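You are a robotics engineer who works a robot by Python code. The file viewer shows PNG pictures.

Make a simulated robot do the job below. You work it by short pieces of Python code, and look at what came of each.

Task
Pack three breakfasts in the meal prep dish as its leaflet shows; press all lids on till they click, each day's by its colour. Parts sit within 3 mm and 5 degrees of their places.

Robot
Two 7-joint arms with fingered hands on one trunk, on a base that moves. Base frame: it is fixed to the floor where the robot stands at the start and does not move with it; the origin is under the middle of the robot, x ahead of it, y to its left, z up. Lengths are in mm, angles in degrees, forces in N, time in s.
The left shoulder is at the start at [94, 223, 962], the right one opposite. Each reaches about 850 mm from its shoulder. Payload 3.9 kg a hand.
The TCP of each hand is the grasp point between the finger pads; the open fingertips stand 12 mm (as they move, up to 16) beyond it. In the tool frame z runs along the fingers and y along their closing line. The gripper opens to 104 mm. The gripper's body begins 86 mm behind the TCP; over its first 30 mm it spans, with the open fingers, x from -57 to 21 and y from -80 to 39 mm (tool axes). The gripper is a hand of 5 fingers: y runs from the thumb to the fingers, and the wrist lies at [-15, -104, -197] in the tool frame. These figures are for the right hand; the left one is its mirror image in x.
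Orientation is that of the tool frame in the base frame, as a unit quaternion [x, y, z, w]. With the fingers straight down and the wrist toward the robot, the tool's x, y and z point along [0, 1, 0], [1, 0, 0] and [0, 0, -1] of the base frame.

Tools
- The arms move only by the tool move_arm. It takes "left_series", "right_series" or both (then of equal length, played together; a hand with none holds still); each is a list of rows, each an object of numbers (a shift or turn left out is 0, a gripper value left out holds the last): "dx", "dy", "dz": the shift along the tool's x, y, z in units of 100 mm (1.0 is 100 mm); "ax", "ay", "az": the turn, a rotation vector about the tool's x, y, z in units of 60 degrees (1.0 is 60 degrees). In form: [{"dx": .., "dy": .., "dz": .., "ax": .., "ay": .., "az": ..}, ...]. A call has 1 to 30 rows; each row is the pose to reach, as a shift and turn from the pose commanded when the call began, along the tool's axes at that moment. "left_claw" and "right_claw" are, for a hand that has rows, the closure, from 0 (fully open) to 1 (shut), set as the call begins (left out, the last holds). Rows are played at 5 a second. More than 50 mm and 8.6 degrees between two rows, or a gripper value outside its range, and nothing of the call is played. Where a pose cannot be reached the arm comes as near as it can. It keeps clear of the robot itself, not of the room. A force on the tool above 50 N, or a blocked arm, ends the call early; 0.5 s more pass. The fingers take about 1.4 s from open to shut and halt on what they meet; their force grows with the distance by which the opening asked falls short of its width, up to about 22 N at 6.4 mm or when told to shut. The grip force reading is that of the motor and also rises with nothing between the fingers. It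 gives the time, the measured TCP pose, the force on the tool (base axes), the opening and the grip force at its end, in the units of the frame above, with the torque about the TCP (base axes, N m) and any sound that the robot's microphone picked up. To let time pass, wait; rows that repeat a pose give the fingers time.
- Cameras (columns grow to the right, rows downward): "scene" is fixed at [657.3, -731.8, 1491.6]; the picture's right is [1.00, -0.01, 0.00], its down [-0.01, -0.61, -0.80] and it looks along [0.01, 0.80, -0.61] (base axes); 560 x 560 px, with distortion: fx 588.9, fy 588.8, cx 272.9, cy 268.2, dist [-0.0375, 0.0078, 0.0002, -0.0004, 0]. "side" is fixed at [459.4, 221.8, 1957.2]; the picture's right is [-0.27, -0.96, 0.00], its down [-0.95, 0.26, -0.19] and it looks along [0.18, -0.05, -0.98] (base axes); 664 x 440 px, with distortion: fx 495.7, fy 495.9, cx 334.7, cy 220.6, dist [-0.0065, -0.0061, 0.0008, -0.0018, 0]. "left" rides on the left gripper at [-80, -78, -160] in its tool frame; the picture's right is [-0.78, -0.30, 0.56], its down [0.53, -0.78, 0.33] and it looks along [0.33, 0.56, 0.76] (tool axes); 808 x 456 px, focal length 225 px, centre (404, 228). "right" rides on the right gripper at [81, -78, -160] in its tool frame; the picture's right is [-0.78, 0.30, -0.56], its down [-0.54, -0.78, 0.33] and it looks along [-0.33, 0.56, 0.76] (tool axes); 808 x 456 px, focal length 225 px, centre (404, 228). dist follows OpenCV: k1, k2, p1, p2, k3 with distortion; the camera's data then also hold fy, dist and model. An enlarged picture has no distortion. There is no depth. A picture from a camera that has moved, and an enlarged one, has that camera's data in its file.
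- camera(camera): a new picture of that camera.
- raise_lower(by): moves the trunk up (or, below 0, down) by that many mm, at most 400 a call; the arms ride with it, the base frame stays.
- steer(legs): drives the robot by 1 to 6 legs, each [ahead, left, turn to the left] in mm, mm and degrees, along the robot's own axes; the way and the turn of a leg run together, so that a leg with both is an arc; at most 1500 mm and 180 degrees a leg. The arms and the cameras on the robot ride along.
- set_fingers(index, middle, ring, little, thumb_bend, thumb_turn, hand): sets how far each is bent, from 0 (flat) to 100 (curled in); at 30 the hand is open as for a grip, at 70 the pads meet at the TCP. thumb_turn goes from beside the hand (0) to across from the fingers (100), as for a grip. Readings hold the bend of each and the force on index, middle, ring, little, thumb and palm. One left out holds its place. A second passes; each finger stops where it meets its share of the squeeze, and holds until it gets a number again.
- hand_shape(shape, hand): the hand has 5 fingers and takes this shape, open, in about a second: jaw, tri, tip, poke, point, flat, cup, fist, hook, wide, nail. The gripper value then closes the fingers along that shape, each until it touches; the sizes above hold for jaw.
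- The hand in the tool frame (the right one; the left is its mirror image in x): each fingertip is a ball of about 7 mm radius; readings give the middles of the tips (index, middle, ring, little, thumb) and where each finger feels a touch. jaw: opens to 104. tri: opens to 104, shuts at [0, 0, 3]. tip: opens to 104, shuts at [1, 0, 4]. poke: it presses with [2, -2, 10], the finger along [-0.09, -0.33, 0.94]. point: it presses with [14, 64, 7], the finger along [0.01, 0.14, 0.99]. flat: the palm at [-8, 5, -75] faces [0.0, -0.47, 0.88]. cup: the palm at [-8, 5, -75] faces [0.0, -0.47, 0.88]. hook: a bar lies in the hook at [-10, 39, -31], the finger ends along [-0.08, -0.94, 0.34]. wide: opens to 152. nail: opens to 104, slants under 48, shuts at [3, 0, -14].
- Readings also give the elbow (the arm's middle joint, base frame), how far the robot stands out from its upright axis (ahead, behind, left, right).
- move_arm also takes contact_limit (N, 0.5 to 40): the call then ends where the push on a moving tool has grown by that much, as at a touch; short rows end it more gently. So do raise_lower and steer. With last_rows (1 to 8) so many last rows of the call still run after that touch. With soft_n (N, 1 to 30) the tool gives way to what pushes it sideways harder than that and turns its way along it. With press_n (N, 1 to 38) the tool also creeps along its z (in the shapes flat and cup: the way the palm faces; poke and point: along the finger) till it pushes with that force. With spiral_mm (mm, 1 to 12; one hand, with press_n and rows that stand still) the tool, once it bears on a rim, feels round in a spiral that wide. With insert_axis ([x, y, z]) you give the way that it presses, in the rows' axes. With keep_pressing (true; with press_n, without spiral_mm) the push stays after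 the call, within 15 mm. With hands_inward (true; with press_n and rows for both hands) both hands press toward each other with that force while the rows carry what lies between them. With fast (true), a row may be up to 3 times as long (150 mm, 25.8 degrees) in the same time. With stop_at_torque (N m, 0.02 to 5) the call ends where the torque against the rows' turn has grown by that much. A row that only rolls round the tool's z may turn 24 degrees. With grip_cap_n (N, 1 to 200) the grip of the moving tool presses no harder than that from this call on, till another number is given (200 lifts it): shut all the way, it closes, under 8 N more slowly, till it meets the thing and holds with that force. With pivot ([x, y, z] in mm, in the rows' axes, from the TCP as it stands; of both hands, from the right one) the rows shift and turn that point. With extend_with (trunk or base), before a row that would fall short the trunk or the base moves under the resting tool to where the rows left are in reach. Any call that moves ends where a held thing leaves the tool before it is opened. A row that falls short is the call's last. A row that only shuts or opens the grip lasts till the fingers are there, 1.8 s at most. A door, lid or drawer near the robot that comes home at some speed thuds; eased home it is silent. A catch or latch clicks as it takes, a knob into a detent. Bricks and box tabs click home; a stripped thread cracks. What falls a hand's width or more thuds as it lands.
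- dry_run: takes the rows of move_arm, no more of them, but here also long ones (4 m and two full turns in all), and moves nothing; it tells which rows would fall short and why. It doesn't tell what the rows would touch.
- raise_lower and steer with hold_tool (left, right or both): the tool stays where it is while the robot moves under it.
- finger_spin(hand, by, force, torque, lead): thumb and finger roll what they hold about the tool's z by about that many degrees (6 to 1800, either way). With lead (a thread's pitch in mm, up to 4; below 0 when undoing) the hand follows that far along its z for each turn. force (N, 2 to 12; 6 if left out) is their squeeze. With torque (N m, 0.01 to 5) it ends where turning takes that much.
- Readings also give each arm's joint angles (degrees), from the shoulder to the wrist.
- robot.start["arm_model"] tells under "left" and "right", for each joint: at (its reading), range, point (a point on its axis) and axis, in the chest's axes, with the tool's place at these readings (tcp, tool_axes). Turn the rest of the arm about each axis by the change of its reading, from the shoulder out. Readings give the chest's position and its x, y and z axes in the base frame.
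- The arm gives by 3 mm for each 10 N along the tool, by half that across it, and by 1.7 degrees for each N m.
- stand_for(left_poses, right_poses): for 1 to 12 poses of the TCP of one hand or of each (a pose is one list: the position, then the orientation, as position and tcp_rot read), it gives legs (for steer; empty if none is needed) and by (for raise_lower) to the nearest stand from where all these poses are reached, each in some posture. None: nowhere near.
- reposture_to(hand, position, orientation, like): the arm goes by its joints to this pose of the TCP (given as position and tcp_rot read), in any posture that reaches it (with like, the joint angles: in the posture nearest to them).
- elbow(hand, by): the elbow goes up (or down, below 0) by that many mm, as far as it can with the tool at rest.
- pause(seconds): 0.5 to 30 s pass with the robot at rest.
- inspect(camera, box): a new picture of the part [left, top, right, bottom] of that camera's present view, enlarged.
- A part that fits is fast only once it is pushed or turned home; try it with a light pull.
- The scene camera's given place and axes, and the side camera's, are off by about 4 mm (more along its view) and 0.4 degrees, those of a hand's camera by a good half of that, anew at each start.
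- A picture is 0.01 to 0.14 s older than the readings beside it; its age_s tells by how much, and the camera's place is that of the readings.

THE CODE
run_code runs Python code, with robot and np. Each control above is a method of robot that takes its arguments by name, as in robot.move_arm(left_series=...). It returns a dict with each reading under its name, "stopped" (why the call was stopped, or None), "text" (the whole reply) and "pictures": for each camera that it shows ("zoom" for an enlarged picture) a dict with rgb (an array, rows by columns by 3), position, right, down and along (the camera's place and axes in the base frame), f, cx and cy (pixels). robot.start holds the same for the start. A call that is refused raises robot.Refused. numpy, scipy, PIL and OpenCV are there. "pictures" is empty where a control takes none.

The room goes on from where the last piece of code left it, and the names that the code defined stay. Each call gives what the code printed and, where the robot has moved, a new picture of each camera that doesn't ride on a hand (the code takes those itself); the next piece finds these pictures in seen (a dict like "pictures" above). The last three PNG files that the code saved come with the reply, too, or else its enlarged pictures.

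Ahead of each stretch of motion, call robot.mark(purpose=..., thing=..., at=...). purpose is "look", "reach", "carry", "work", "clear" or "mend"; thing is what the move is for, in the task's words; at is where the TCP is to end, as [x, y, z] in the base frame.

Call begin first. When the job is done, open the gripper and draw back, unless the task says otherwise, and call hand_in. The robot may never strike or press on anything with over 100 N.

Request:
begin()

```text
The code runs in /workdir/runs/start0.
time_s: 0.0
left_position: [425.8, 282.1, 1052.2]
left_tcp_rot: [0.707, 0.707, -0.001, -0.001]
left_ft_force: [0.2, 0.5, 0.4]
left_moment: [0.01, 0.02, -0.01]
left_finger_gap: 103.8
left_gripper_force: 0.1
left_shape: jaw
left_bend: [30.0, 30.0, 30.0, 30.0, 30.0, 97.0]
left_finger forces: [0.0, 0.0, 0.1, 0.0, 0.0, 0.0]
left_fingertips: [[-6.4, 57.9, 2.9], [11.0, 59.0, 3.4], [27.8, 60.2, -0.4], [43.2, 56.9, -18.3], [0.1, -59.4, 2.4]]
left_joint angles: [128.5, 60.5, -51.9, 114.9, 93.2, -115.3, 52.5]
left_elbow: [252.7, 500.4, 1034.5]
right_position: [409.5, -153.7, 1074.6]
right_tcp_rot: [0.707, 0.707, -0.001, -0.001]
right_ft_force: [0.8, -0.6, -0.5]
right_moment: [-0.01, 0.04, -0.01]
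right_finger_gap: 103.4
right_gripper_force: 0.1
right_shape: jaw
right_bend: [30.0, 30.0, 30.0, 30.0, 30.0, 97.0]
right_finger forces: [0.0, 0.0, 0.0, 0.1, 0.0, 0.0]
right_fingertips: [[6.4, 58.3, 2.9], [-11.3, 59.0, 5.2], [-28.3, 58.6, 0.0], [-42.3, 56.7, -19.1], [0.9, -58.9, 1.8]]
right_joint angles: [140.4, 41.0, -61.2, 113.6, 98.3, -115.2, 73.8]
right_elbow: [302.8, -423.5, 1109.0]
trunk travel left (down, up): [-100.0, 291.0]
robot x, y, heading: [2.9, -0.1, -0.1]
stands out: [502.0, 446.0, 579.0, 499.0]
chest position: [57.0, 0.9, 972.2]
chest axes: [[0.9548, -0.0002, -0.2974], [0.0, 1.0, -0.0006], [0.2974, 0.0006, 0.9548]]
at 0 s; pictures: scene, side
```

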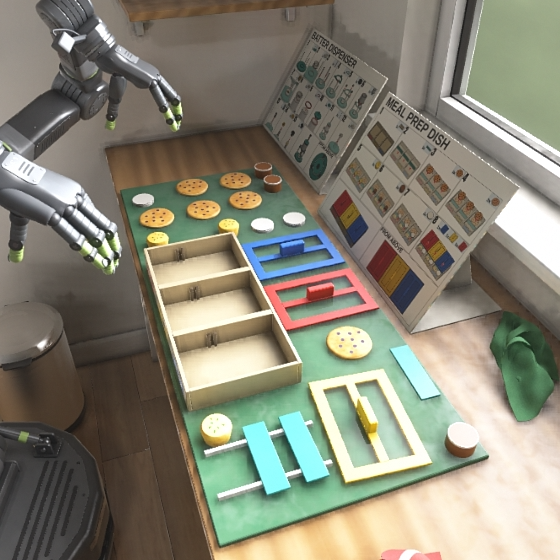

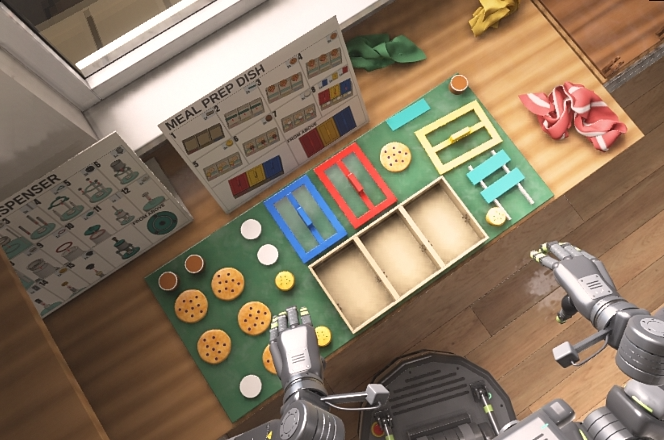

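```python
from PIL import Image
import json
print(robot.start.keys())
print({k:(v if k!='rgb' else v.shape) for k,v in robot.start['pictures']['scene'].items()})
print({k:(v if k!='rgb' else v.shape) for k,v in robot.start['pictures']['side'].items()})
def zoom(cam, box, name=None):
    r=robot.inspect(camera=cam, box=box)
    p=r['pictures']['zoom']
    if name: Image.fromarray(p['rgb']).save(name)
    return p
z=zoom('scene',[315,85,525,335],'a.png')
print({k:(v if k!='rgb' else v.shape) for k,v in z.items()})
z=zoom('side',[155,10,375,215],'b.png')
print({k:(v if k!='rgb' else v.shape) for k,v in z.items()})
```

```text
dict_keys(['stopped', 'text', 'time_s', 'left_position', 'left_tcp_rot', 'left_ft_force', 'left_moment', 'left_finger_gap', 'left_gripper_force', 'left_shape', 'left_bend', 'left_finger forces', 'left_fingertips', 'left_joint angles', 'left_elbow', 'right_position', 'right_tcp_rot', 'right_ft_force', 'right_moment', 'right_finger_gap', 'right_gripper_force', 'right_shape', 'right_bend', 'right_finger forces', 'right_fingertips', 'right_joint angles', 'right_elbow', 'trunk travel left (down, up)', 'robot x, y, heading', 'stands out', 'chest position', 'chest axes', 'pictures', 'arm_model'])
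{'position': array([ 657.3, -731.8, 1491.6]), 'right': array([ 1.    , -0.0087,  0.    ]), 'down': array([-0.0053, -0.606 , -0.7954]), 'along': array([ 0.007 ,  0.7954, -0.606 ]), 'f': 588.9, 'cx': 272.9, 'cy': 268.2, 'fy': 588.8, 'dist': array([-0.0375,  0.0078,  0.0002, -0.0004,  0.    ]), 'model': 'radial', 'age_s': 0.058, 'rgb': (560, 560, 3)}
{'position': array([ 459.4,  221.8, 1957.2]), 'right': array([-0.2694, -0.963 ,  0.    ]), 'down': array([-0.9457,  0.2646, -0.1888]), 'along': array([ 0.1819, -0.0509, -0.982 ]), 'f': 495.7, 'cx': 334.7, 'cy': 220.6, 'fy': 495.9, 'dist': array([-0.0065, -0.0061,  0.0008, -0.0018,  0.    ]), 'model': 'radial', 'age_s': 0.059, 'rgb': (440, 664, 3)}
{'position': array([ 657.3, -731.8, 1491.6]), 'right': array([ 1.    , -0.0087,  0.    ]), 'down': array([-0.0053, -0.606 , -0.7954]), 'along': array([ 0.007 ,  0.7954, -0.606 ]), 'f': 1306.0, 'cx': -49.4, 'cy': 410.6, 'age_s': 0.058, 'rgb': (560, 560, 3)}
{'position': array([ 459.4,  221.8, 1957.2]), 'right': array([-0.2694, -0.963 ,  0.    ]), 'down': array([-0.9457,  0.2646, -0.1888]), 'along': array([ 0.1819, -0.0509, -0.982 ]), 'f': 1062.4, 'cx': 481.1, 'cy': 452.4, 'age_s': 0.059, 'rgb': (441, 664, 3)}
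at 0 s; pictures: a.png, b.png
```

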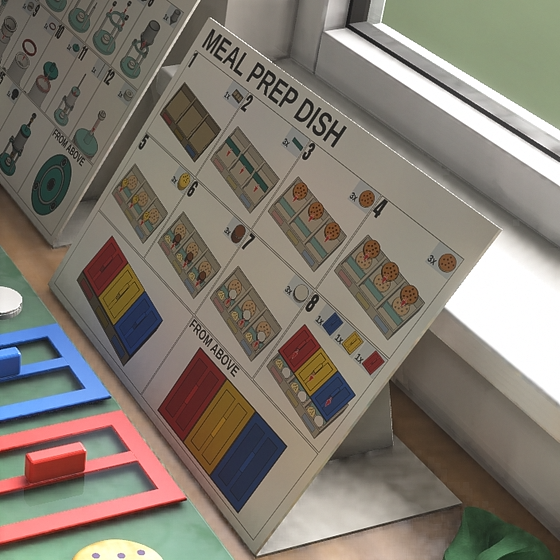

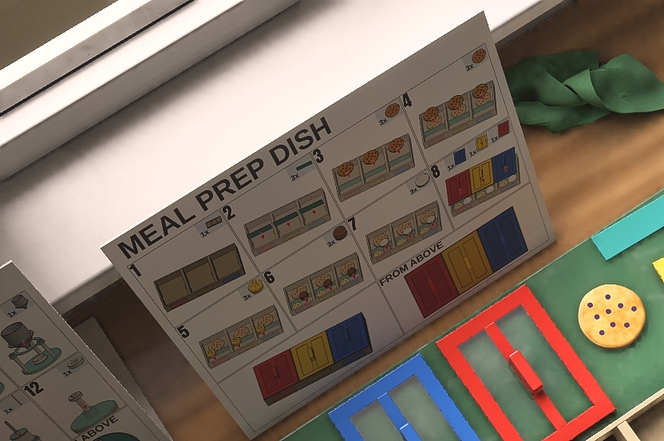

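```python
import cv2
def ray(p,u,v):
    x=(u-p['cx'])/p['f']; y=(v-p['cy'])/p.get('fy',p['f'])
    if 'dist' in p:
        K=np.array([[p['f'],0,p['cx']],[0,p.get('fy',p['f']),p['cy']],[0,0,1]])
        x,y=cv2.undistortPoints(np.array([[[u,v]]],float),K,np.array(p['dist']))[0,0]
    d=np.array(p['right'])*x+np.array(p['down'])*y+np.array(p['along'])
    return np.array(p['position'],float), d/np.linalg.norm(d)
def proj(p,P):
    P=np.asarray(P,float); q=P-np.array(p['position'])
    z=q@p['along']; x=q@p['right']/z; y=q@p['down']/z
    if 'dist' in p:
        k1,k2,p1,p2,k3=p['dist']; r2=x*x+y*y; s=1+k1*r2+k2*r2**2+k3*r2**3
        x,y=x*s+2*p1*x*y+p2*(r2+2*x*x), y*s+p1*(r2+2*y*y)+2*p2*x*y
    return np.stack([x*p['f']+p['cx'],y*p.get('fy',p['f'])+p['cy']],-1)
def onz(p,u,v,z):
    o,d=ray(p,u,v); return o+d*(z-o[2])/d[2]
def tri(*obs):
    A=np.zeros((3,3));b=np.zeros(3);R=[]
    for p,u,v in obs:
        o,d=ray(p,u,v);M=np.eye(3)-np.outer(d,d);A+=M;b+=M@o;R.append((o,M))
    X=np.linalg.solve(A,b)
    return X,[round(float(np.linalg.norm(M@(X-o))),1) for o,M in R]
za=zoom('scene',[315,85,525,335]); zb=zoom('side',[155,10,375,215])
C=[tri((za,*a),(zb,*b)) for a,b in [((211,17),(101,246)),((501,230),(484,12)),((259,556),(556,240)),((49,288),(250,438))]]
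for c in C: print(c)
LC=np.array([c[0] for c in C])
def mosaic(cam,P,step=None):
    # P: HxWx3 points; returns the picture resampled from 6x enlargements
    base=robot.start['pictures'][cam]
    uv=proj(base,P); H,W=base['rgb'].shape[:2]
    w=W/6;h=H/6
    out=np.zeros(P.shape[:2]+(3,),np.uint8)
    u0,v0=uv[...,0].min(),uv[...,1].min();u1,v1=uv[...,0].max(),uv[...,1].max()
    u0=max(u0,0);v0=max(v0,0);u1=min(u1,W);v1=min(v1,H)
    for a in np.arange(u0,u1,w*0.85):
        for b in np.arange(v0,v1,h*0.85):
            m=(uv[...,0]>=a)&(uv[...,0]<a+w*0.85)&(uv[...,1]>=b)&(uv[...,1]<b+h*0.85)
            if not m.any(): continue
            l=min(max(a-w*.075,0),W-w);t=min(max(b-h*.075,0),H-h)
            z=zoom(cam,[l,t,l+w,t+h])
            q=proj(z,P).astype(np.float32)
            im=cv2.remap(z['rgb'],q[...,0],q[...,1],cv2.INTER_CUBIC)
            out[m]=im[m]
    return out
s,t=np.meshgrid(np.linspace(0,1,1600),np.linspace(0,1,1200))
s=s[...,None];t=t[...,None]
P=(LC[0]*(1-s)+LC[1]*s)*(1-t)+(LC[3]*(1-s)+LC[2]*s)*t
A=mosaic('scene',P);B=mosaic('side',P)
Image.fromarray(A).save('a.png');Image.fromarray(np.clip(B*1.6,0,255).astype(np.uint8)).save('b.png')
```

```text
(array([ 908.01248981,  455.74732748, 1045.00443651]), [2.5, 2.5])
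(array([1041.5165534 ,   56.37872714, 1043.89279946]), [2.4, 2.4])
(array([901.15654552,   8.02471169, 782.39294168]), [3.6, 3.6])
(array([766.17036415, 408.38366551, 779.59531029]), [2.1, 2.1])
at 0 s; pictures: a.png, b.png
```

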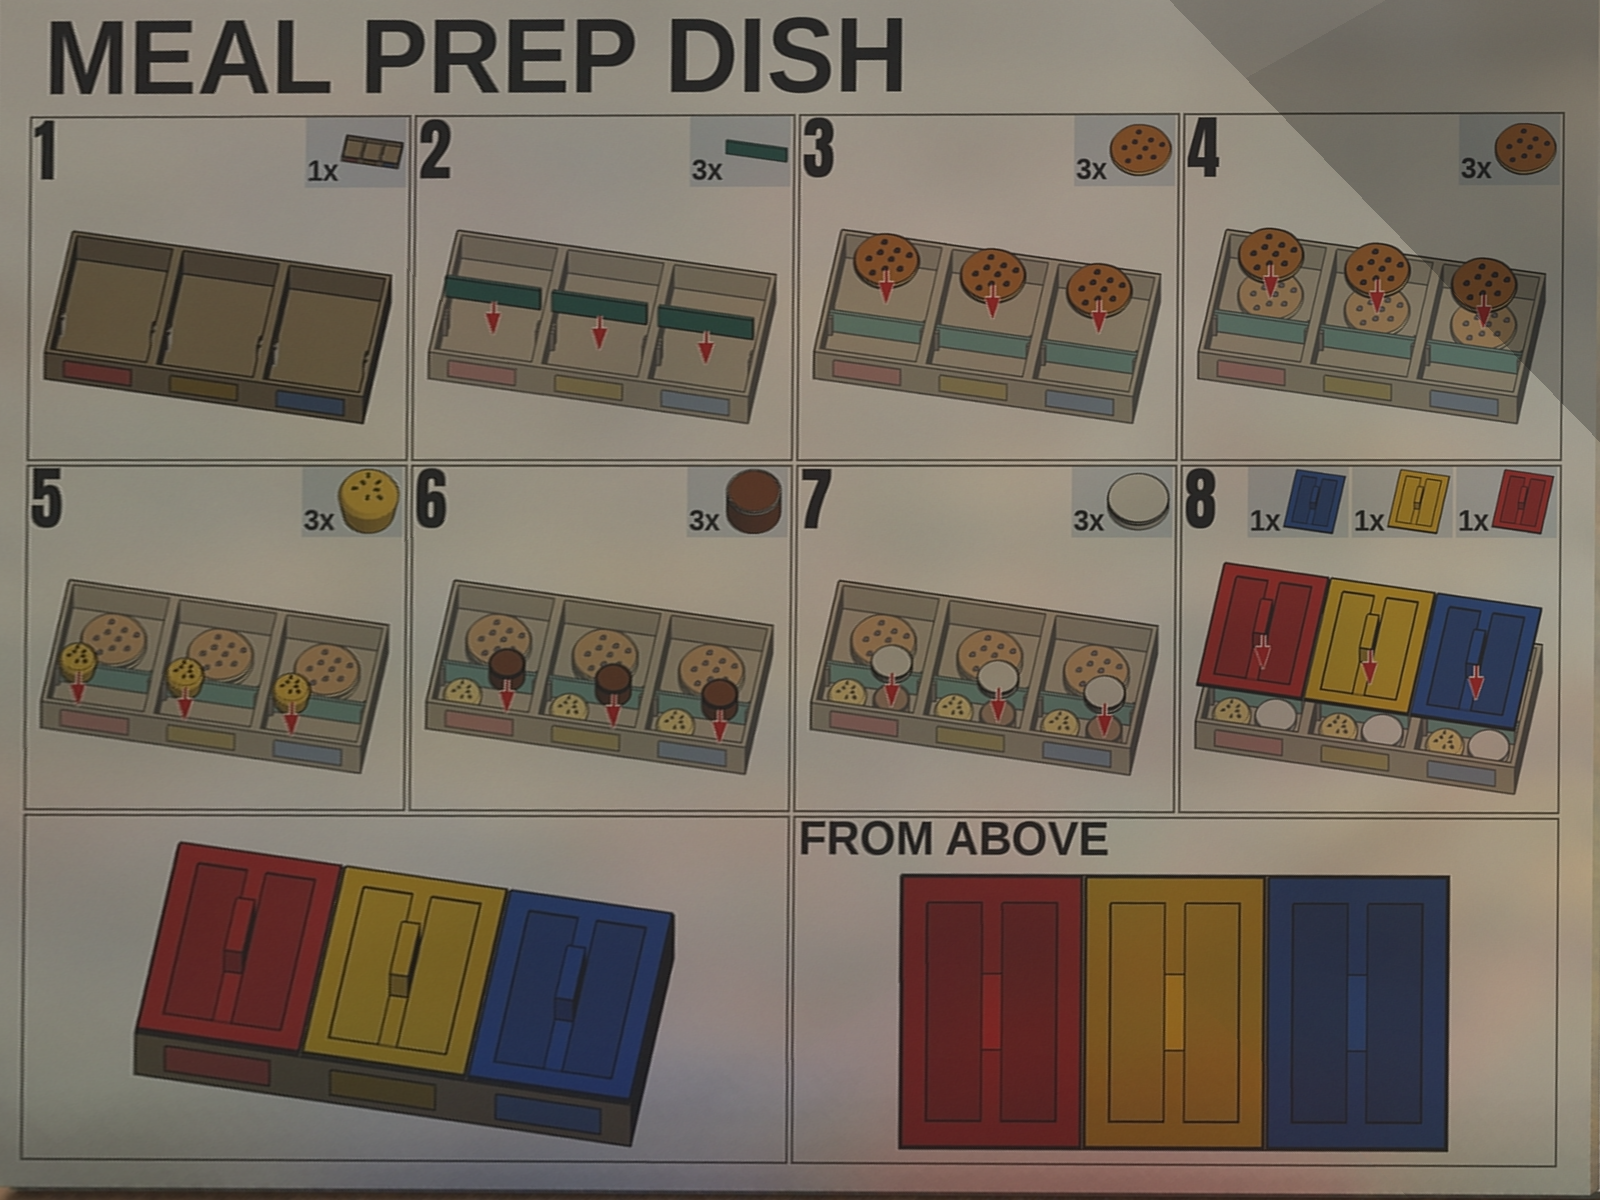

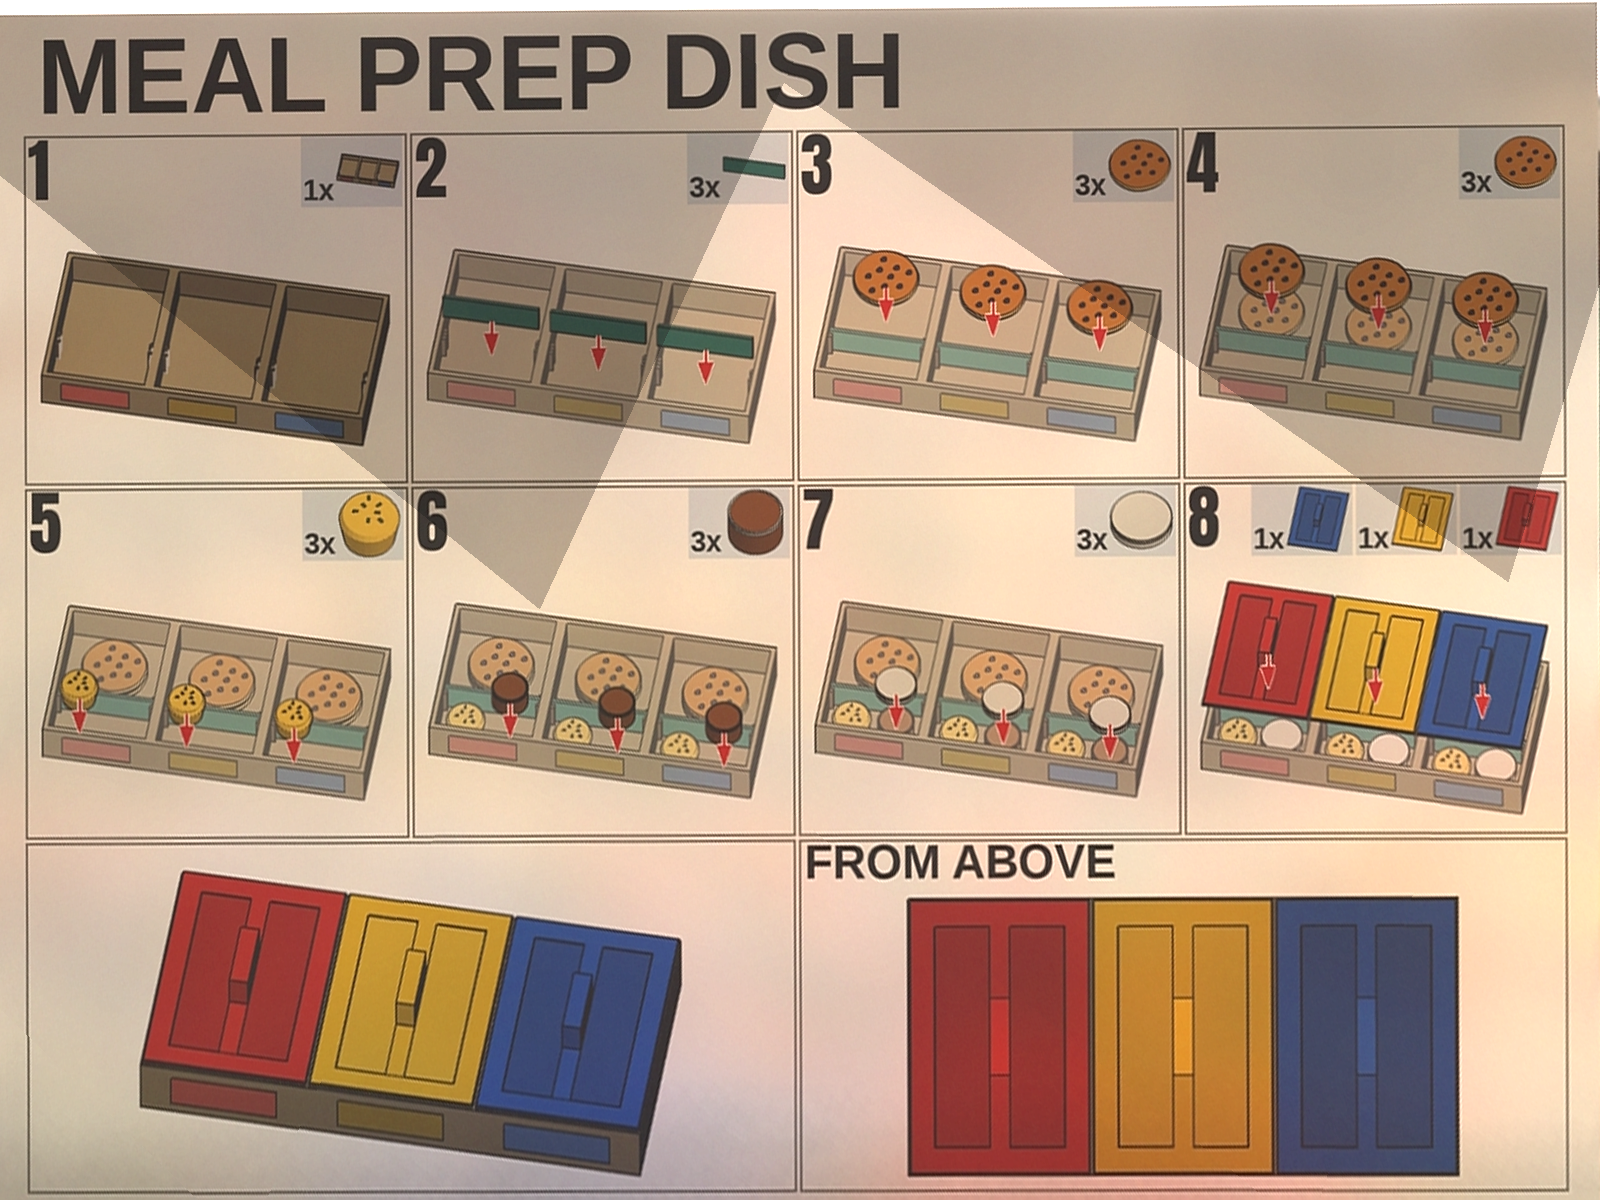

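```python
z1=zoom('scene',[130,220,330,420],'a.png')
z2=zoom('scene',[185,355,345,515],'b.png')
z3=zoom('scene',[120,140,320,340],'c.png')
```

```text
at 0 s; pictures: a.png, b.png, c.png
```

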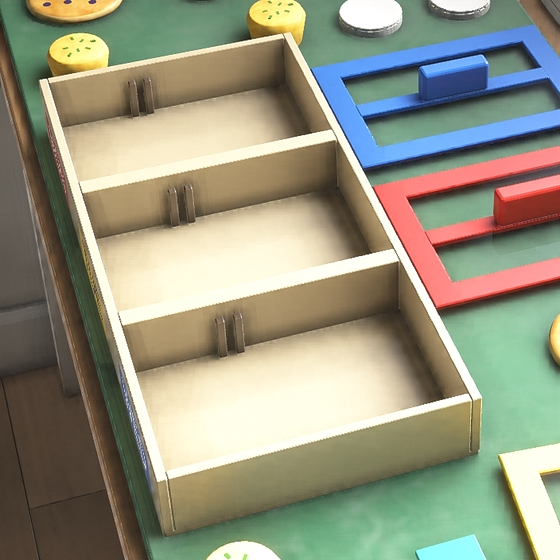

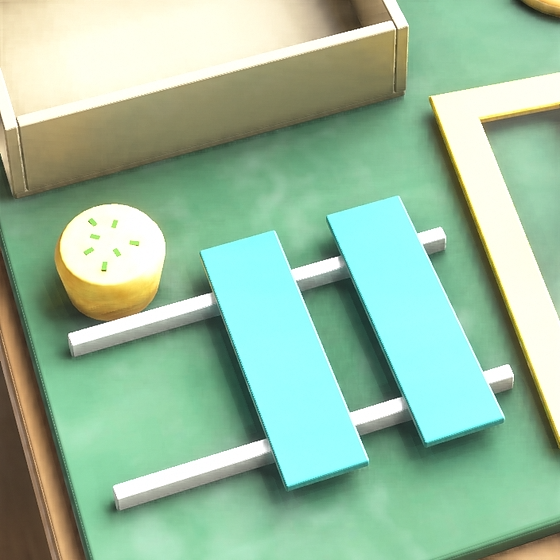

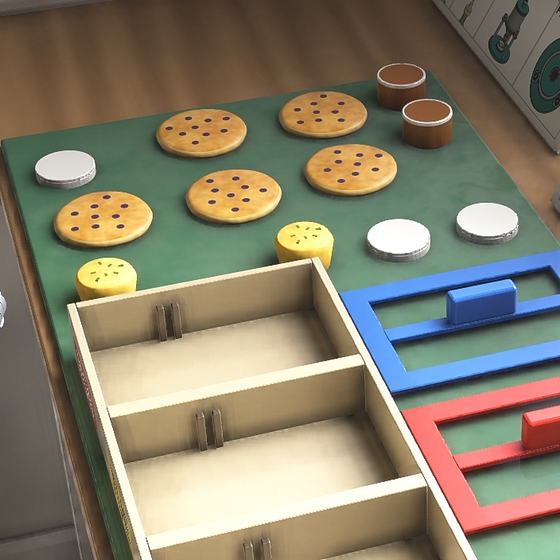

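```python
z4=zoom('side',[280,170,520,340],'a.png')
z5=zoom('side',[370,60,590,240],'b.png')
z6=zoom('side',[130,210,390,420],'c.png')
```

```text
at 0 s; pictures: a.png, b.png, c.png
```

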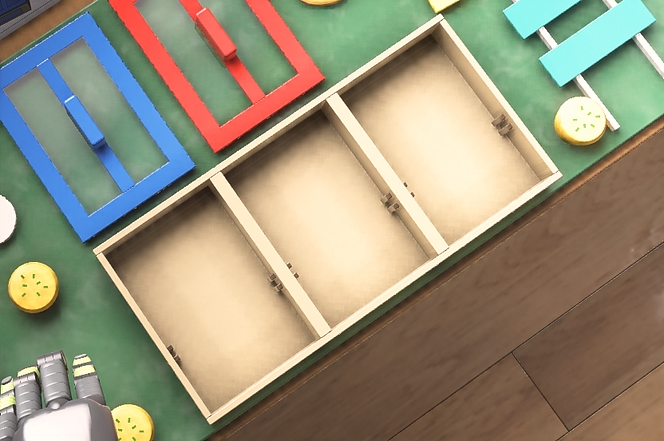

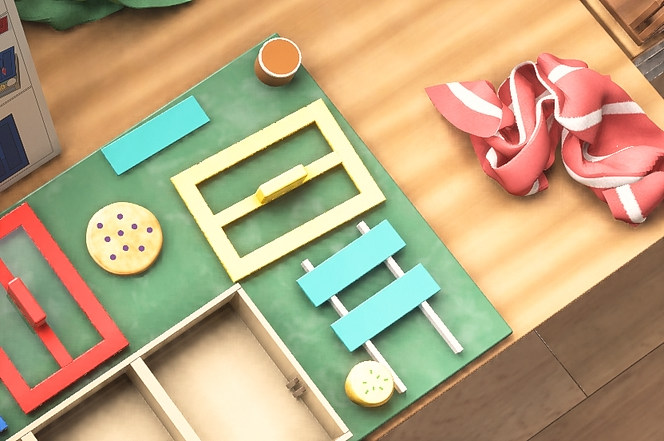

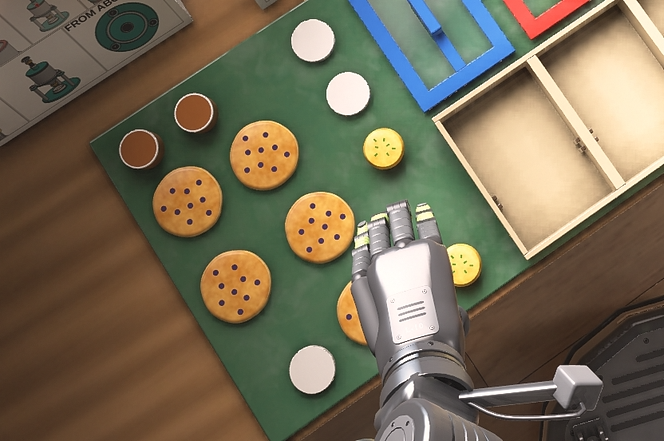

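```python
def cam(c,name=None):
    r=robot.camera(camera=c); p=r['pictures'][c]
    if name: Image.fromarray(p['rgb']).save(name)
    return p
L0=cam('left','a.png');R0=cam('right','b.png')
for p in (L0,R0): print({k:(v if k!='rgb' else v.shape) for k,v in p.items()})
print(json.dumps(robot.start['arm_model'],default=lambda o:np.array(o).tolist()))
```

```text
{'position': array([ 348.9,  201.6, 1211.5]), 'right': array([-0.2967, -0.7759, -0.5567]), 'down': array([-0.7777,  0.5347, -0.3305]), 'along': array([ 0.5541,  0.3348, -0.7621]), 'f': 225.3, 'cx': 404.0, 'cy': 228.0, 'age_s': 0.043, 'rgb': (456, 808, 3)}
{'position': array([ 331. ,  -72. , 1234.8]), 'right': array([ 0.2949, -0.7756,  0.5582]), 'down': array([-0.778 , -0.5341, -0.331 ]), 'along': array([ 0.5548, -0.3366, -0.7609]), 'f': 225.3, 'cx': 404.0, 'cy': 228.0, 'age_s': 0.042, 'rgb': (456, 808, 3)}
{"left": {"at": [128.45, 60.5, -51.86, 114.86, 93.17, -115.25, 52.48], "range": [[-66.0, 170.0], [-23.0, 147.0], [-147.0, 147.0], [2.0, 144.0], [-164.0, 164.0], [-115.0, 115.0], [-172.0, 172.0]], "point": [[37.8, 153.0, 0.3], [37.8, 222.5, 0.3], [75.6, 308.0, 30.5], [166.9, 499.8, 119.2], [172.7, 442.9, 199.8], [167.4, 295.3, 342.9], [212.1, 295.3, 310.8]], "axis": [[0.0002, -1.0, -0.0006], [-0.6235, -0.0005, 0.7819], [-0.3849, -0.8702, -0.3075], [0.9107, -0.3038, -0.28], [0.0255, 0.7177, -0.6958], [-0.4621, -0.6088, -0.6449], [-0.8127, -0.0005, 0.5827]], "slides": [false, false, false, false, false, false, false], "tcp": [326.0, 280.4, 185.8], "tool_axes": [[-0.0002, 1.0, 0.0005], [0.9545, 0.0, 0.2983], [0.2983, 0.0006, -0.9545]]}, "right": {"at": [140.36, 40.97, -61.17, 113.59, 98.27, -115.24, 73.77], "range": [[-66.0, 170.0], [-23.0, 147.0], [-147.0, 147.0], [2.0, 144.0], [-164.0, 164.0], [-115.0, 115.0], [-172.0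, 172.0]], "point": [[37.9, -154.1, 0.1], [37.9, -223.6, 0.1], [85.1, -288.1, 57.3], [195.2, -425.3, 205.7], [184.8, -348.0, 266.4], [144.0, -169.5, 359.9], [188.7, -169.5, 327.9]], "axis": [[0.0002, -1.0, -0.0006], [0.7714, 0.0005, -0.6364], [0.4806, -0.6559, 0.582], [-0.8769, -0.3645, 0.3134], [-0.1983, 0.8682, 0.4548], [0.5594, -0.2807, 0.7799], [0.8126, -0.0002, -0.5829]], "slides": [false, false, false, false, false, false, false], "tcp": [302.5, -154.4, 202.8], "tool_axes": [[0.0009, 1.0, 0.001], [0.9545, -0.0012, 0.2982], [0.2982, 0.0007, -0.9545]]}}
at 0 s; pictures: a.png, b.png
```

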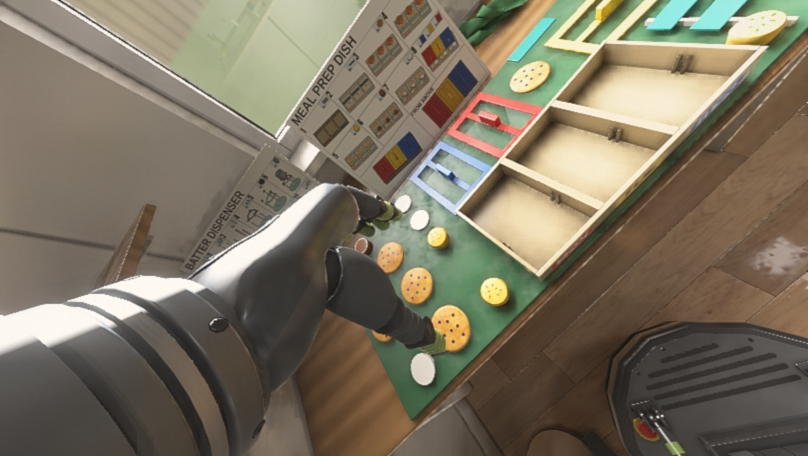

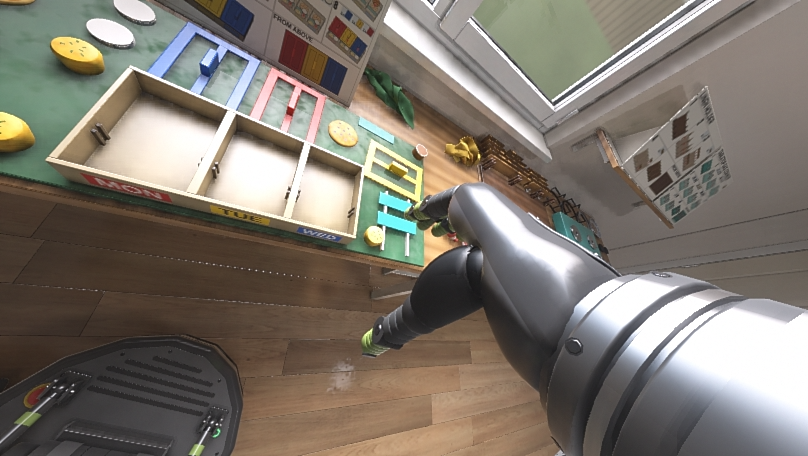

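```python
np.set_printoptions(precision=1,suppress=True,linewidth=150)
for a,b in [((40,80),(209,424)),((290,34),(94,250)),((482,397),(439,14)),((157,475),(562,175))]:
    print(tri((z1,*a),(z4,*b)))
S0=robot.start['pictures']['scene'];D0=robot.start['pictures']['side']
for a,b in [((121,191),(233,422)),((273,162),(145,278)),((488,457),(459,71)),((220,545),(553,198))]:
    print(tri((S0,*a),(D0,*b)))
for a,b in [((200,250),(330,326)),((275,231),(351,351)),((368,464),(440,289)),((287,487),(420,264))]:
    print(tri((z2,*a),(z5,*b)))
```

```text
(array([414.1, 194.3, 834.7]), [2.8, 2.8])
(array([584.2, 250. , 834.3]), [2.7, 2.7])
(array([ 705.7, -107.3,  835.4]), [1.7, 1.7])
(array([ 535.3, -164.7,  839.9]), [1.8, 1.8])
(array([300.3, 503.5, 785.5]), [3.6, 3.6])
(array([665.9, 624.1, 797.9]), [3.7, 3.7])
(array([ 961.9, -248.3,  792.1]), [1.5, 1.5])
(array([ 591.4, -366.4,  784.5]), [4.1, 4.1])
(array([ 631.1, -195.3,  799.6]), [13.8, 13.8])
(array([ 631.5, -199.9,  808.6]), [17.4, 17.4])
(array([ 666.8, -305.6,  808. ]), [16.9, 16.9])
(array([ 667.2, -302.4,  798.7]), [14.0, 14.0])
at 0 s; pictures: none, as the robot has not moved
```

```python
from scipy.spatial.transform import Rotation as Rot, Slerp
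from scipy.optimize import least_squares
import time
th=np.radians(18.55)
WO=np.array([414.,194.,0]); WX=np.array([np.sin(th),-np.cos(th),0]); WY=np.array([np.cos(th),np.sin(th),0]); WZ=np.array([0,0,1.])
WR=np.stack([WX,WY,WZ],1)
def w2b(P): return np.asarray(P,float)@WR.T+WO
def b2w(P): return (np.asarray(P,float)-WO)@WR
def ortho(camn,x0,x1,y0,y1,z,s=1.5,grid=50):
    X,Y=np.meshgrid(np.arange(x0,x1,1/s),np.arange(y1,y0,-1/s))
    P=w2b(np.stack([X,Y,X*0+z],-1))
    im=mosaic(camn,P).copy()
    if grid:
        for x in np.arange(np.ceil(x0/grid)*grid,x1,grid):
            for y in np.arange(np.ceil(y0/grid)*grid,y1,grid):
                c=(int(round((x-x0)*s)),int(round((y1-y)*s)))
                cv2.drawMarker(im,c,(0,0,0),cv2.MARKER_CROSS,7,1)
            cv2.putText(im,str(int(x)),(int((x-x0)*s)-12,12),0,0.4,(255,255,255),1)
        for y in np.arange(np.ceil(y0/grid)*grid,y1,grid):
            cv2.putText(im,str(int(y)),(0,int((y1-y)*s)+4),0,0.4,(255,255,255),1)
    return im
t0=time.time()
Image.fromarray(ortho('side',-360,620,-40,400,795,1.6)).save('a.png')
Image.fromarray(ortho('scene',-360,620,-40,400,795,1.6)).save('b.png')
print(time.time()-t0)
```

```text
63.93656778335571
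at 0 s; pictures: a.png, b.png
```

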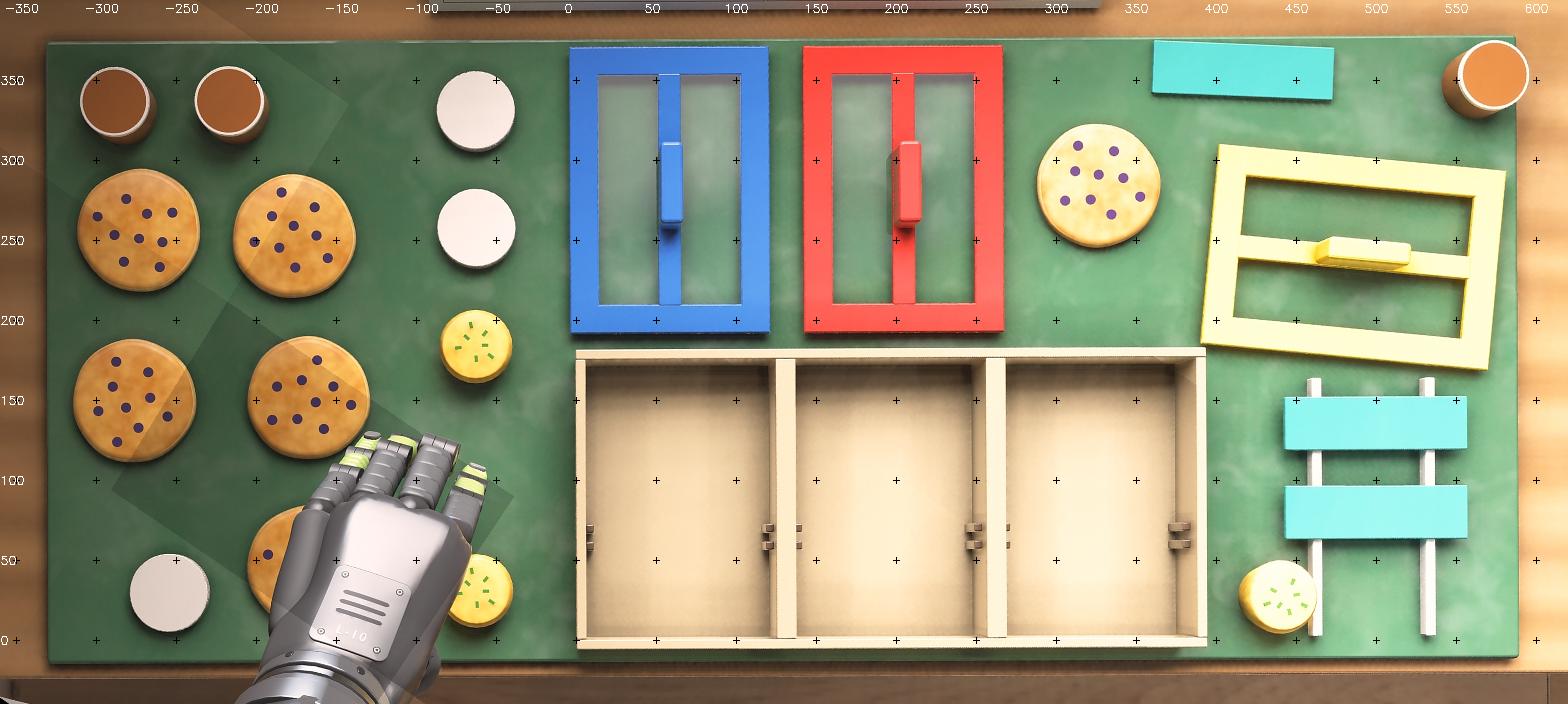

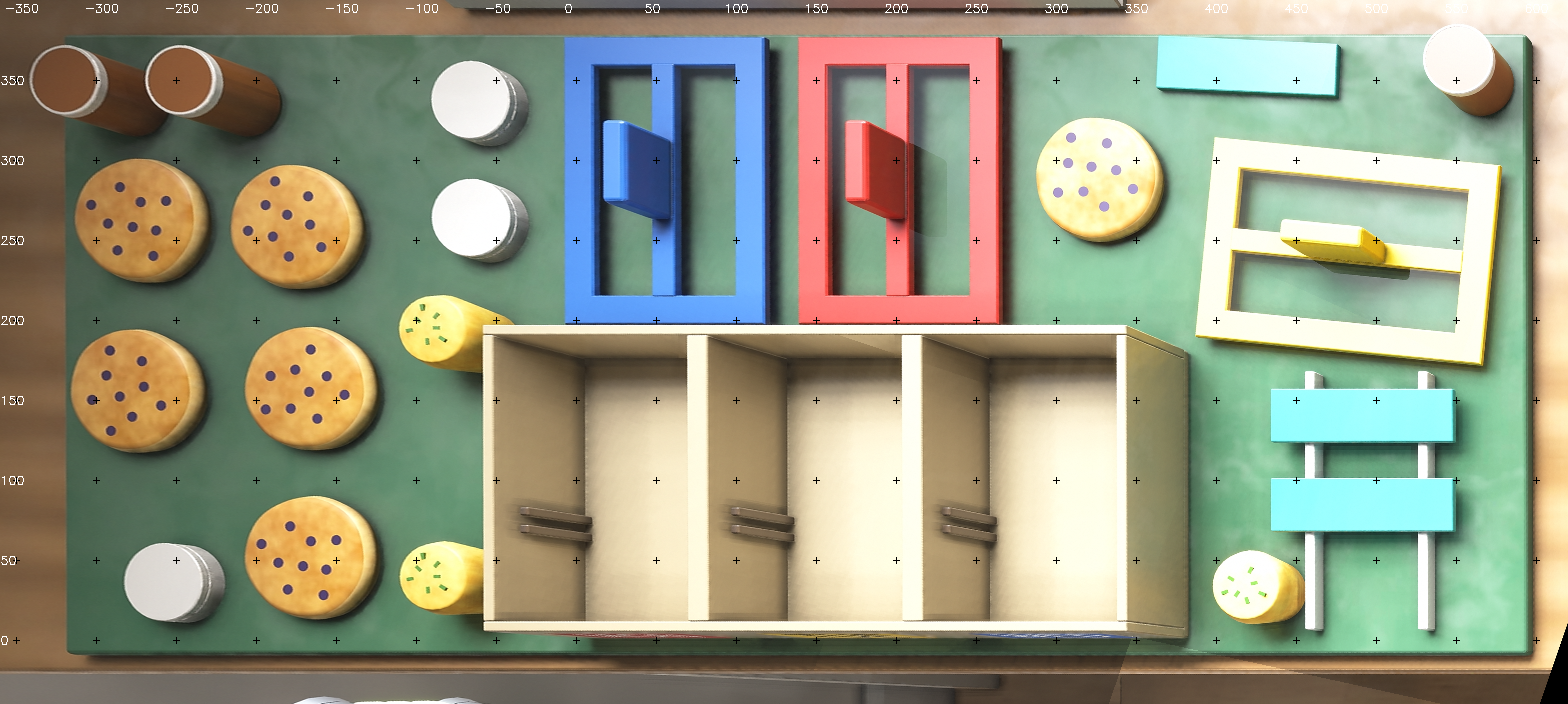

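```python
def mosaic(camn,P,base=None,zf=6):
    base=base or (robot.start['pictures'][camn] if camn in('scene','side') else cam(camn))
    uv=proj(base,P); H,W=base['rgb'].shape[:2]
    front=((P-base['position'])@base['along'])>1
    w=W/zf;h=H/zf
    out=np.zeros(P.shape[:2]+(3,),np.uint8)
    for a in np.arange(0,W,w*0.85):
        for b in np.arange(0,H,h*0.85):
            m=front&(uv[...,0]>=a)&(uv[...,0]<min(W,a+w*0.85))&(uv[...,1]>=b)&(uv[...,1]<min(H,b+h*0.85))
            if not m.any(): continue
            l=min(max(a-w*.075,0),W-w);t=min(max(b-h*.075,0),H-h)
            z=zoom(camn,[l,t,l+w,t+h])
            q=proj(z,P[m]).astype(np.float32)
            n=len(q); pad=(-n)%1000
            q=np.concatenate([q,np.zeros((pad,2),np.float32)]).reshape(-1,1000,2)
            im=cv2.remap(z['rgb'],q[...,0],q[...,1],cv2.INTER_CUBIC)
            out[m]=im.reshape(-1,3)[:n]
    return out
t0=time.time()
Image.fromarray(ortho('left',-360,620,-40,400,795,1.6)).save('a.png')
Image.fromarray(ortho('right',-360,620,-40,400,795,1.6)).save('b.png')
print(time.time()-t0)
```

```text
50.5861713886261
at 0 s; pictures: a.png, b.png
```

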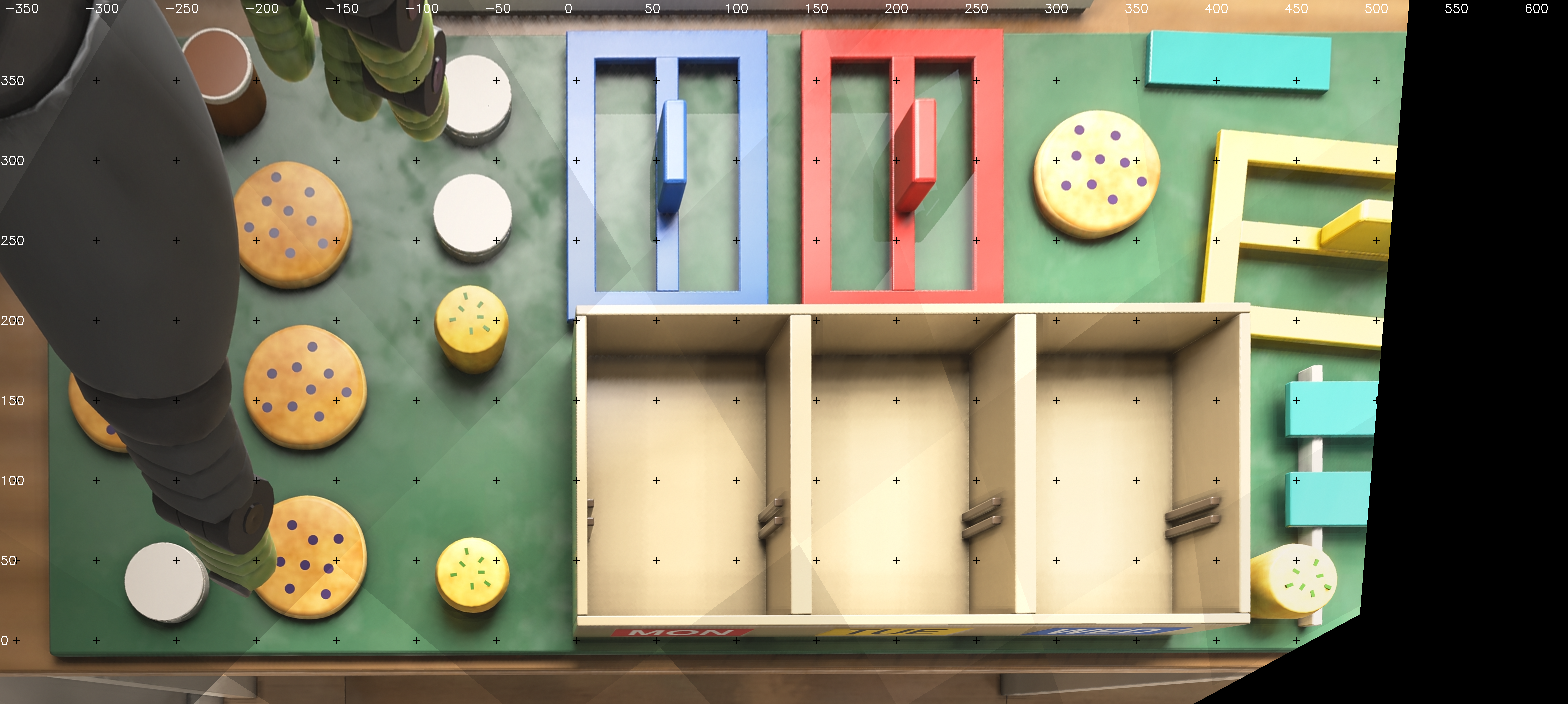

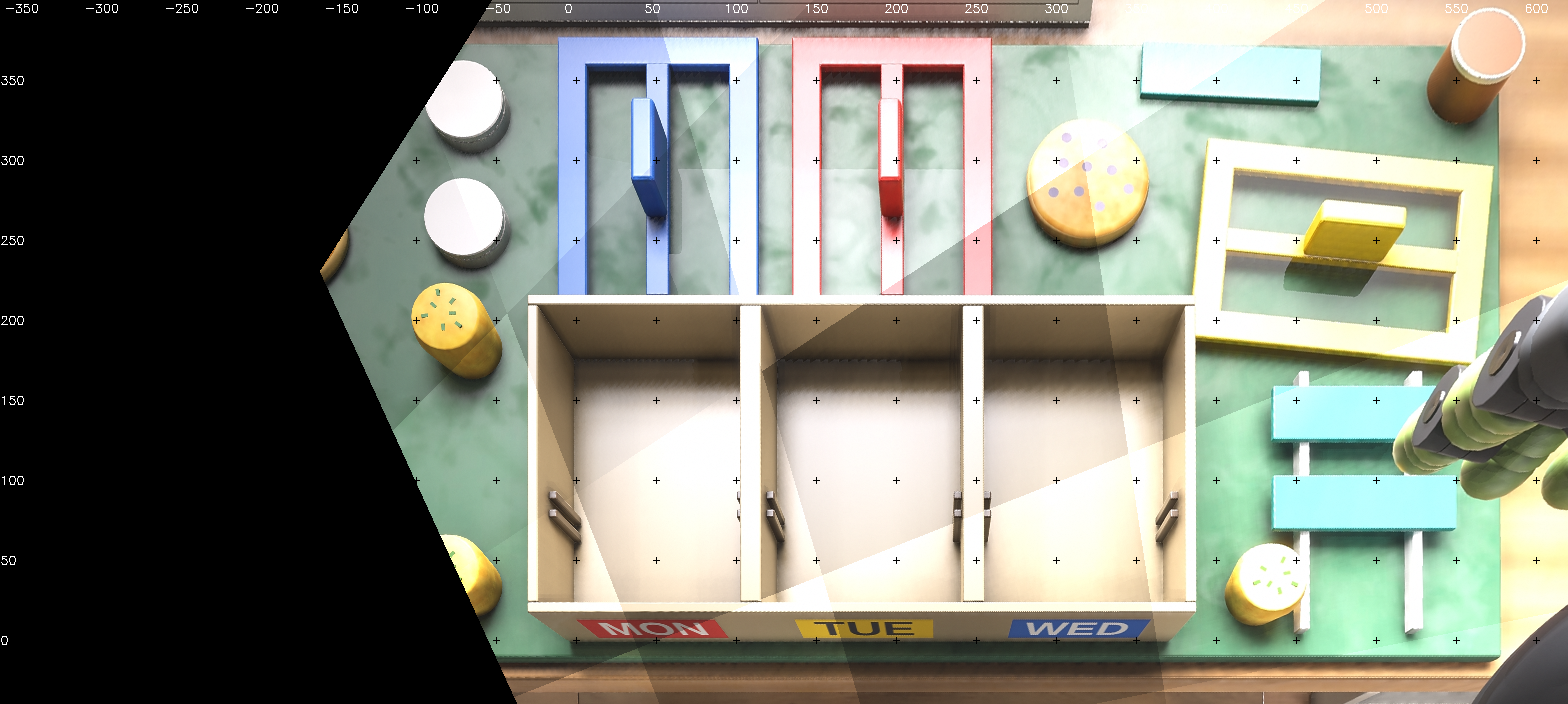

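```python
base={'side':D0,'scene':S0,'left':L0,'right':R0}
def o2w(px,py): return np.array([-360+px/1.6,400-py/1.6,795.])
names=['side','scene','left','right']
OB={
'dNL':[(576,649),(484,630),(577,624),(528,611)],
'dNR':[(1206,646),(1127,630),(1250,622),(1196,611)],
'dFL':[(576,351),(483,325),(576,306),(528,296)],
'dFR':[(1206,348),(1127,325),(1250,303),(1195,295)],
'bFL':[(570,47),(565,39),(567,32),(558,38)],
'bFR':[(768,47),(765,39),(767,32),(758,38)],
'rFL':[(803,46),(799,39),(801,31),(792,38)],
'rFR':[(1002,46),(998,39),(1003,30),(992,38)],
'yFL':[(1219,144),(1215,137),(1221,129),(1208,139)],
'yFR':[(1506,170),(1499,166),None,(1494,166)],
'yNR':[(1488,368),(1481,364),None,(1477,362)],
'pR':[(1098.5,174.5),(1091,166.5),(1100,159),(1087,167)],
'pR2':[(1065,200.5),(1058,192.5),(1066,185.5),(1053.5,192)],
'p1':[(316,402),(309,392),(311,389.5),None],
'p2':[(268,554.5),(261.5,544),None,None],
'p3':[(293.5,225.5),(287,214.5),(288.5,211),None],
'p4':[(139,238.5),(132.5,227),None,None],
'p5':[(117,442),(111,430.5),(111,430),None],
'p6':[None,(303,566),(305,565),None],
'cl1':[(476,110),(470.5,100),(472,95),(463,99)],
'cl2':[(476.5,227.5),(470.5,218),(472.5,213),(463,216.5)],
'cl3':[(168.5,593),(163,582),(164,581.5),None],
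'cup1':[(115,101),(65.5,80),None,None],
'cup2':[(229.5,101),(180.5,81),(216,63),None],
'cup3':[(1494,75),(1459,59),None,(1488,43)],
'egg1':[(476,344),(435,329),(471,320),(445,316)],
'egg2':[(477,589),(435,575),(473,572),None],
'egg3':[(1284,594),(1247,584),(1303,577),(1273,576)],
'v1FL':[(1285,397),(1271,390),(1290,381),(1273,386)],
'v2FL':[(1285,486),(1271,479),(1290,472),(1273,476)],
'v2NR':[(1467,538),(1452,531),None,(1456,528)],
'v3FL':[(1155,40),(1159,36),(1151,30),(1143,43)],
'v3NR':[(1332,99),(1336,96),(1329,89),(1319,101)],
'matFR':[(1516,36),(1526,36),None,(1499,45)],
'matNR':[(1518,656),(1527,653),None,(1499,657)],
'matNL':[(51,661),(67,653),(50,652),None],
'hbF':[(672,142),(614,121),(675,100),(642,98)],
'hrF':[(910,141),(856,121),(925,99),(889,99)],
}
def corr(p,c):
    # c: 3 shifts (base), 3 turns in degrees (base axes)
    R=Rot.from_rotvec(np.radians(c[3:])).as_matrix()
    q=dict(p); q['position']=p['position']+c[:3]
    for k in('right','down','along'): q[k]=R@p[k]
    return q
def orthon(p):
    M=np.stack([p['right'],p['down'],p['along']],1);U,_,V=np.linalg.svd(M);M=U@V
    q=dict(p);q['right'],q['down'],q['along']=M.T;return q
keys=list(OB)
obs=[(i,j,proj(base[names[j]],w2b(o2w(*OB[k][j])))) for i,k in enumerate(keys) for j in range(4) if OB[k][j]]
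X0=np.array([tri(*[(base[names[j]],*uv) for ii,j,uv in obs if ii==i])[0] for i in range(len(keys))])
def res(x):
    C=x[:24].reshape(4,6);X=x[24:].reshape(-1,3)
    cs=[corr(base[n],C[j]) for j,n in enumerate(names)]
    r=[]
    for i,j,uv in obs:
        p=cs[j];d=(X[i]-p['position'])@p['along']
        r+=list((proj(p,X[i])-uv)*d/p['f']/0.5)
    for j in range(4):
        s=1 if j<2 else .55
        r+=list(C[j,:3]/(3*s))+list(C[j,3:]/(0.3*s))
    return np.array(r)
sol=least_squares(res,np.r_[np.zeros(24),X0.ravel()],loss='soft_l1')
CC=sol.x[:24].reshape(4,6);XX=sol.x[24:].reshape(-1,3)
print(np.round(CC,2).tolist(), np.sqrt(np.mean(sol.fun[:-24]**2))*.5)
for k,X in zip(keys,XX): print(k,b2w(X))
```

```text
[[1.44, 1.13, -0.88, 0.19, -0.11, -0.1], [0.94, 1.7, 0.2, 0.08, -0.0, 0.13], [-0.64, 0.54, 0.19, 0.07, 0.13, -0.09], [-0.06, -2.03, 0.01, -0.08, -0.24, -0.0]] 0.2154033705910512
dNL [ -3.5   1.9 835.4]
dNR [376.    2.6 834.9]
dFL [ -3.7 181.2 835.8]
dFR [375.8 182.4 835.3]
bFL [ -6.8 374.  799. ]
bFR [117.  374.4 798.4]
rFL [138.3 374.7 798.4]
rFR [262.6 374.5 798.7]
yFL [397.7 313.5 797.9]
yFR [575.5 296.  798.8]
yNR [564.3 173.  798.7]
pR [321.9 294.2 799.3]
pR2 [301.1 278.2 799.3]
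p1 [-165.3  153.4  799.5]
p2 [-195.3   58.7  799.1]
p3 [-179.   263.6  799.7]
p4 [-275.2  255.7  799.8]
p5 [-289.4  129.   799.2]
p6 [-169.4   45.   799.1]
cl1 [-65.4 335.3 799.2]
cl2 [-65.2 262.  799.3]
cl3 [-257.2   35.   798.8]
cup1 [-286.   337.1  816.9]
cup2 [-215.4  336.7  817.4]
cup3 [559.6 352.  815.2]
egg1 [-65.3 187.3 814.4]
egg2 [-64.3  37.2 814.1]
egg3 [430.6  33.  813.6]
v1FL [436.1 155.5 801.9]
v2FL [436.1 100.  801.8]
v2NR [548.8  67.7 802.4]
v3FL [358.9 379.6 793.3]
v3NR [469.8 342.4 793.3]
matFR [586.8 382.8 789.2]
matNR [587.6  -6.5 787.2]
matNL [-333.2   -8.   790.3]
hbF [ 55.1 309.8 822.3]
hrF [200.6 310.1 822. ]
at 0 s; pictures: none, as the robot has not moved
```

```python
def panel(camn,x0,y0,x1,y1,k=3):
    s,t=np.meshgrid(np.arange(x0,x1,1/k)/1600,np.arange(y0,y1,1/k)/1200)
    s=s[...,None];t=t[...,None]
    P=(LC[0]*(1-s)+LC[1]*s)*(1-t)+(LC[3]*(1-s)+LC[2]*s)*t
    im=mosaic(camn,P).astype(float)
    return np.clip(im*235/np.percentile(im,97),0,255).astype(np.uint8)
PA=panel('scene',1170,460,1570,820,3.5);Image.fromarray(PA).save('a.png')
PB=panel('scene',790,460,1190,820,3.5);Image.fromarray(PB).save('b.png')
PC=panel('scene',20,460,420,820,3.5);Image.fromarray(PC).save('c.png')
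```

```text
at 0 s; pictures: a.png, b.png, c.png
```

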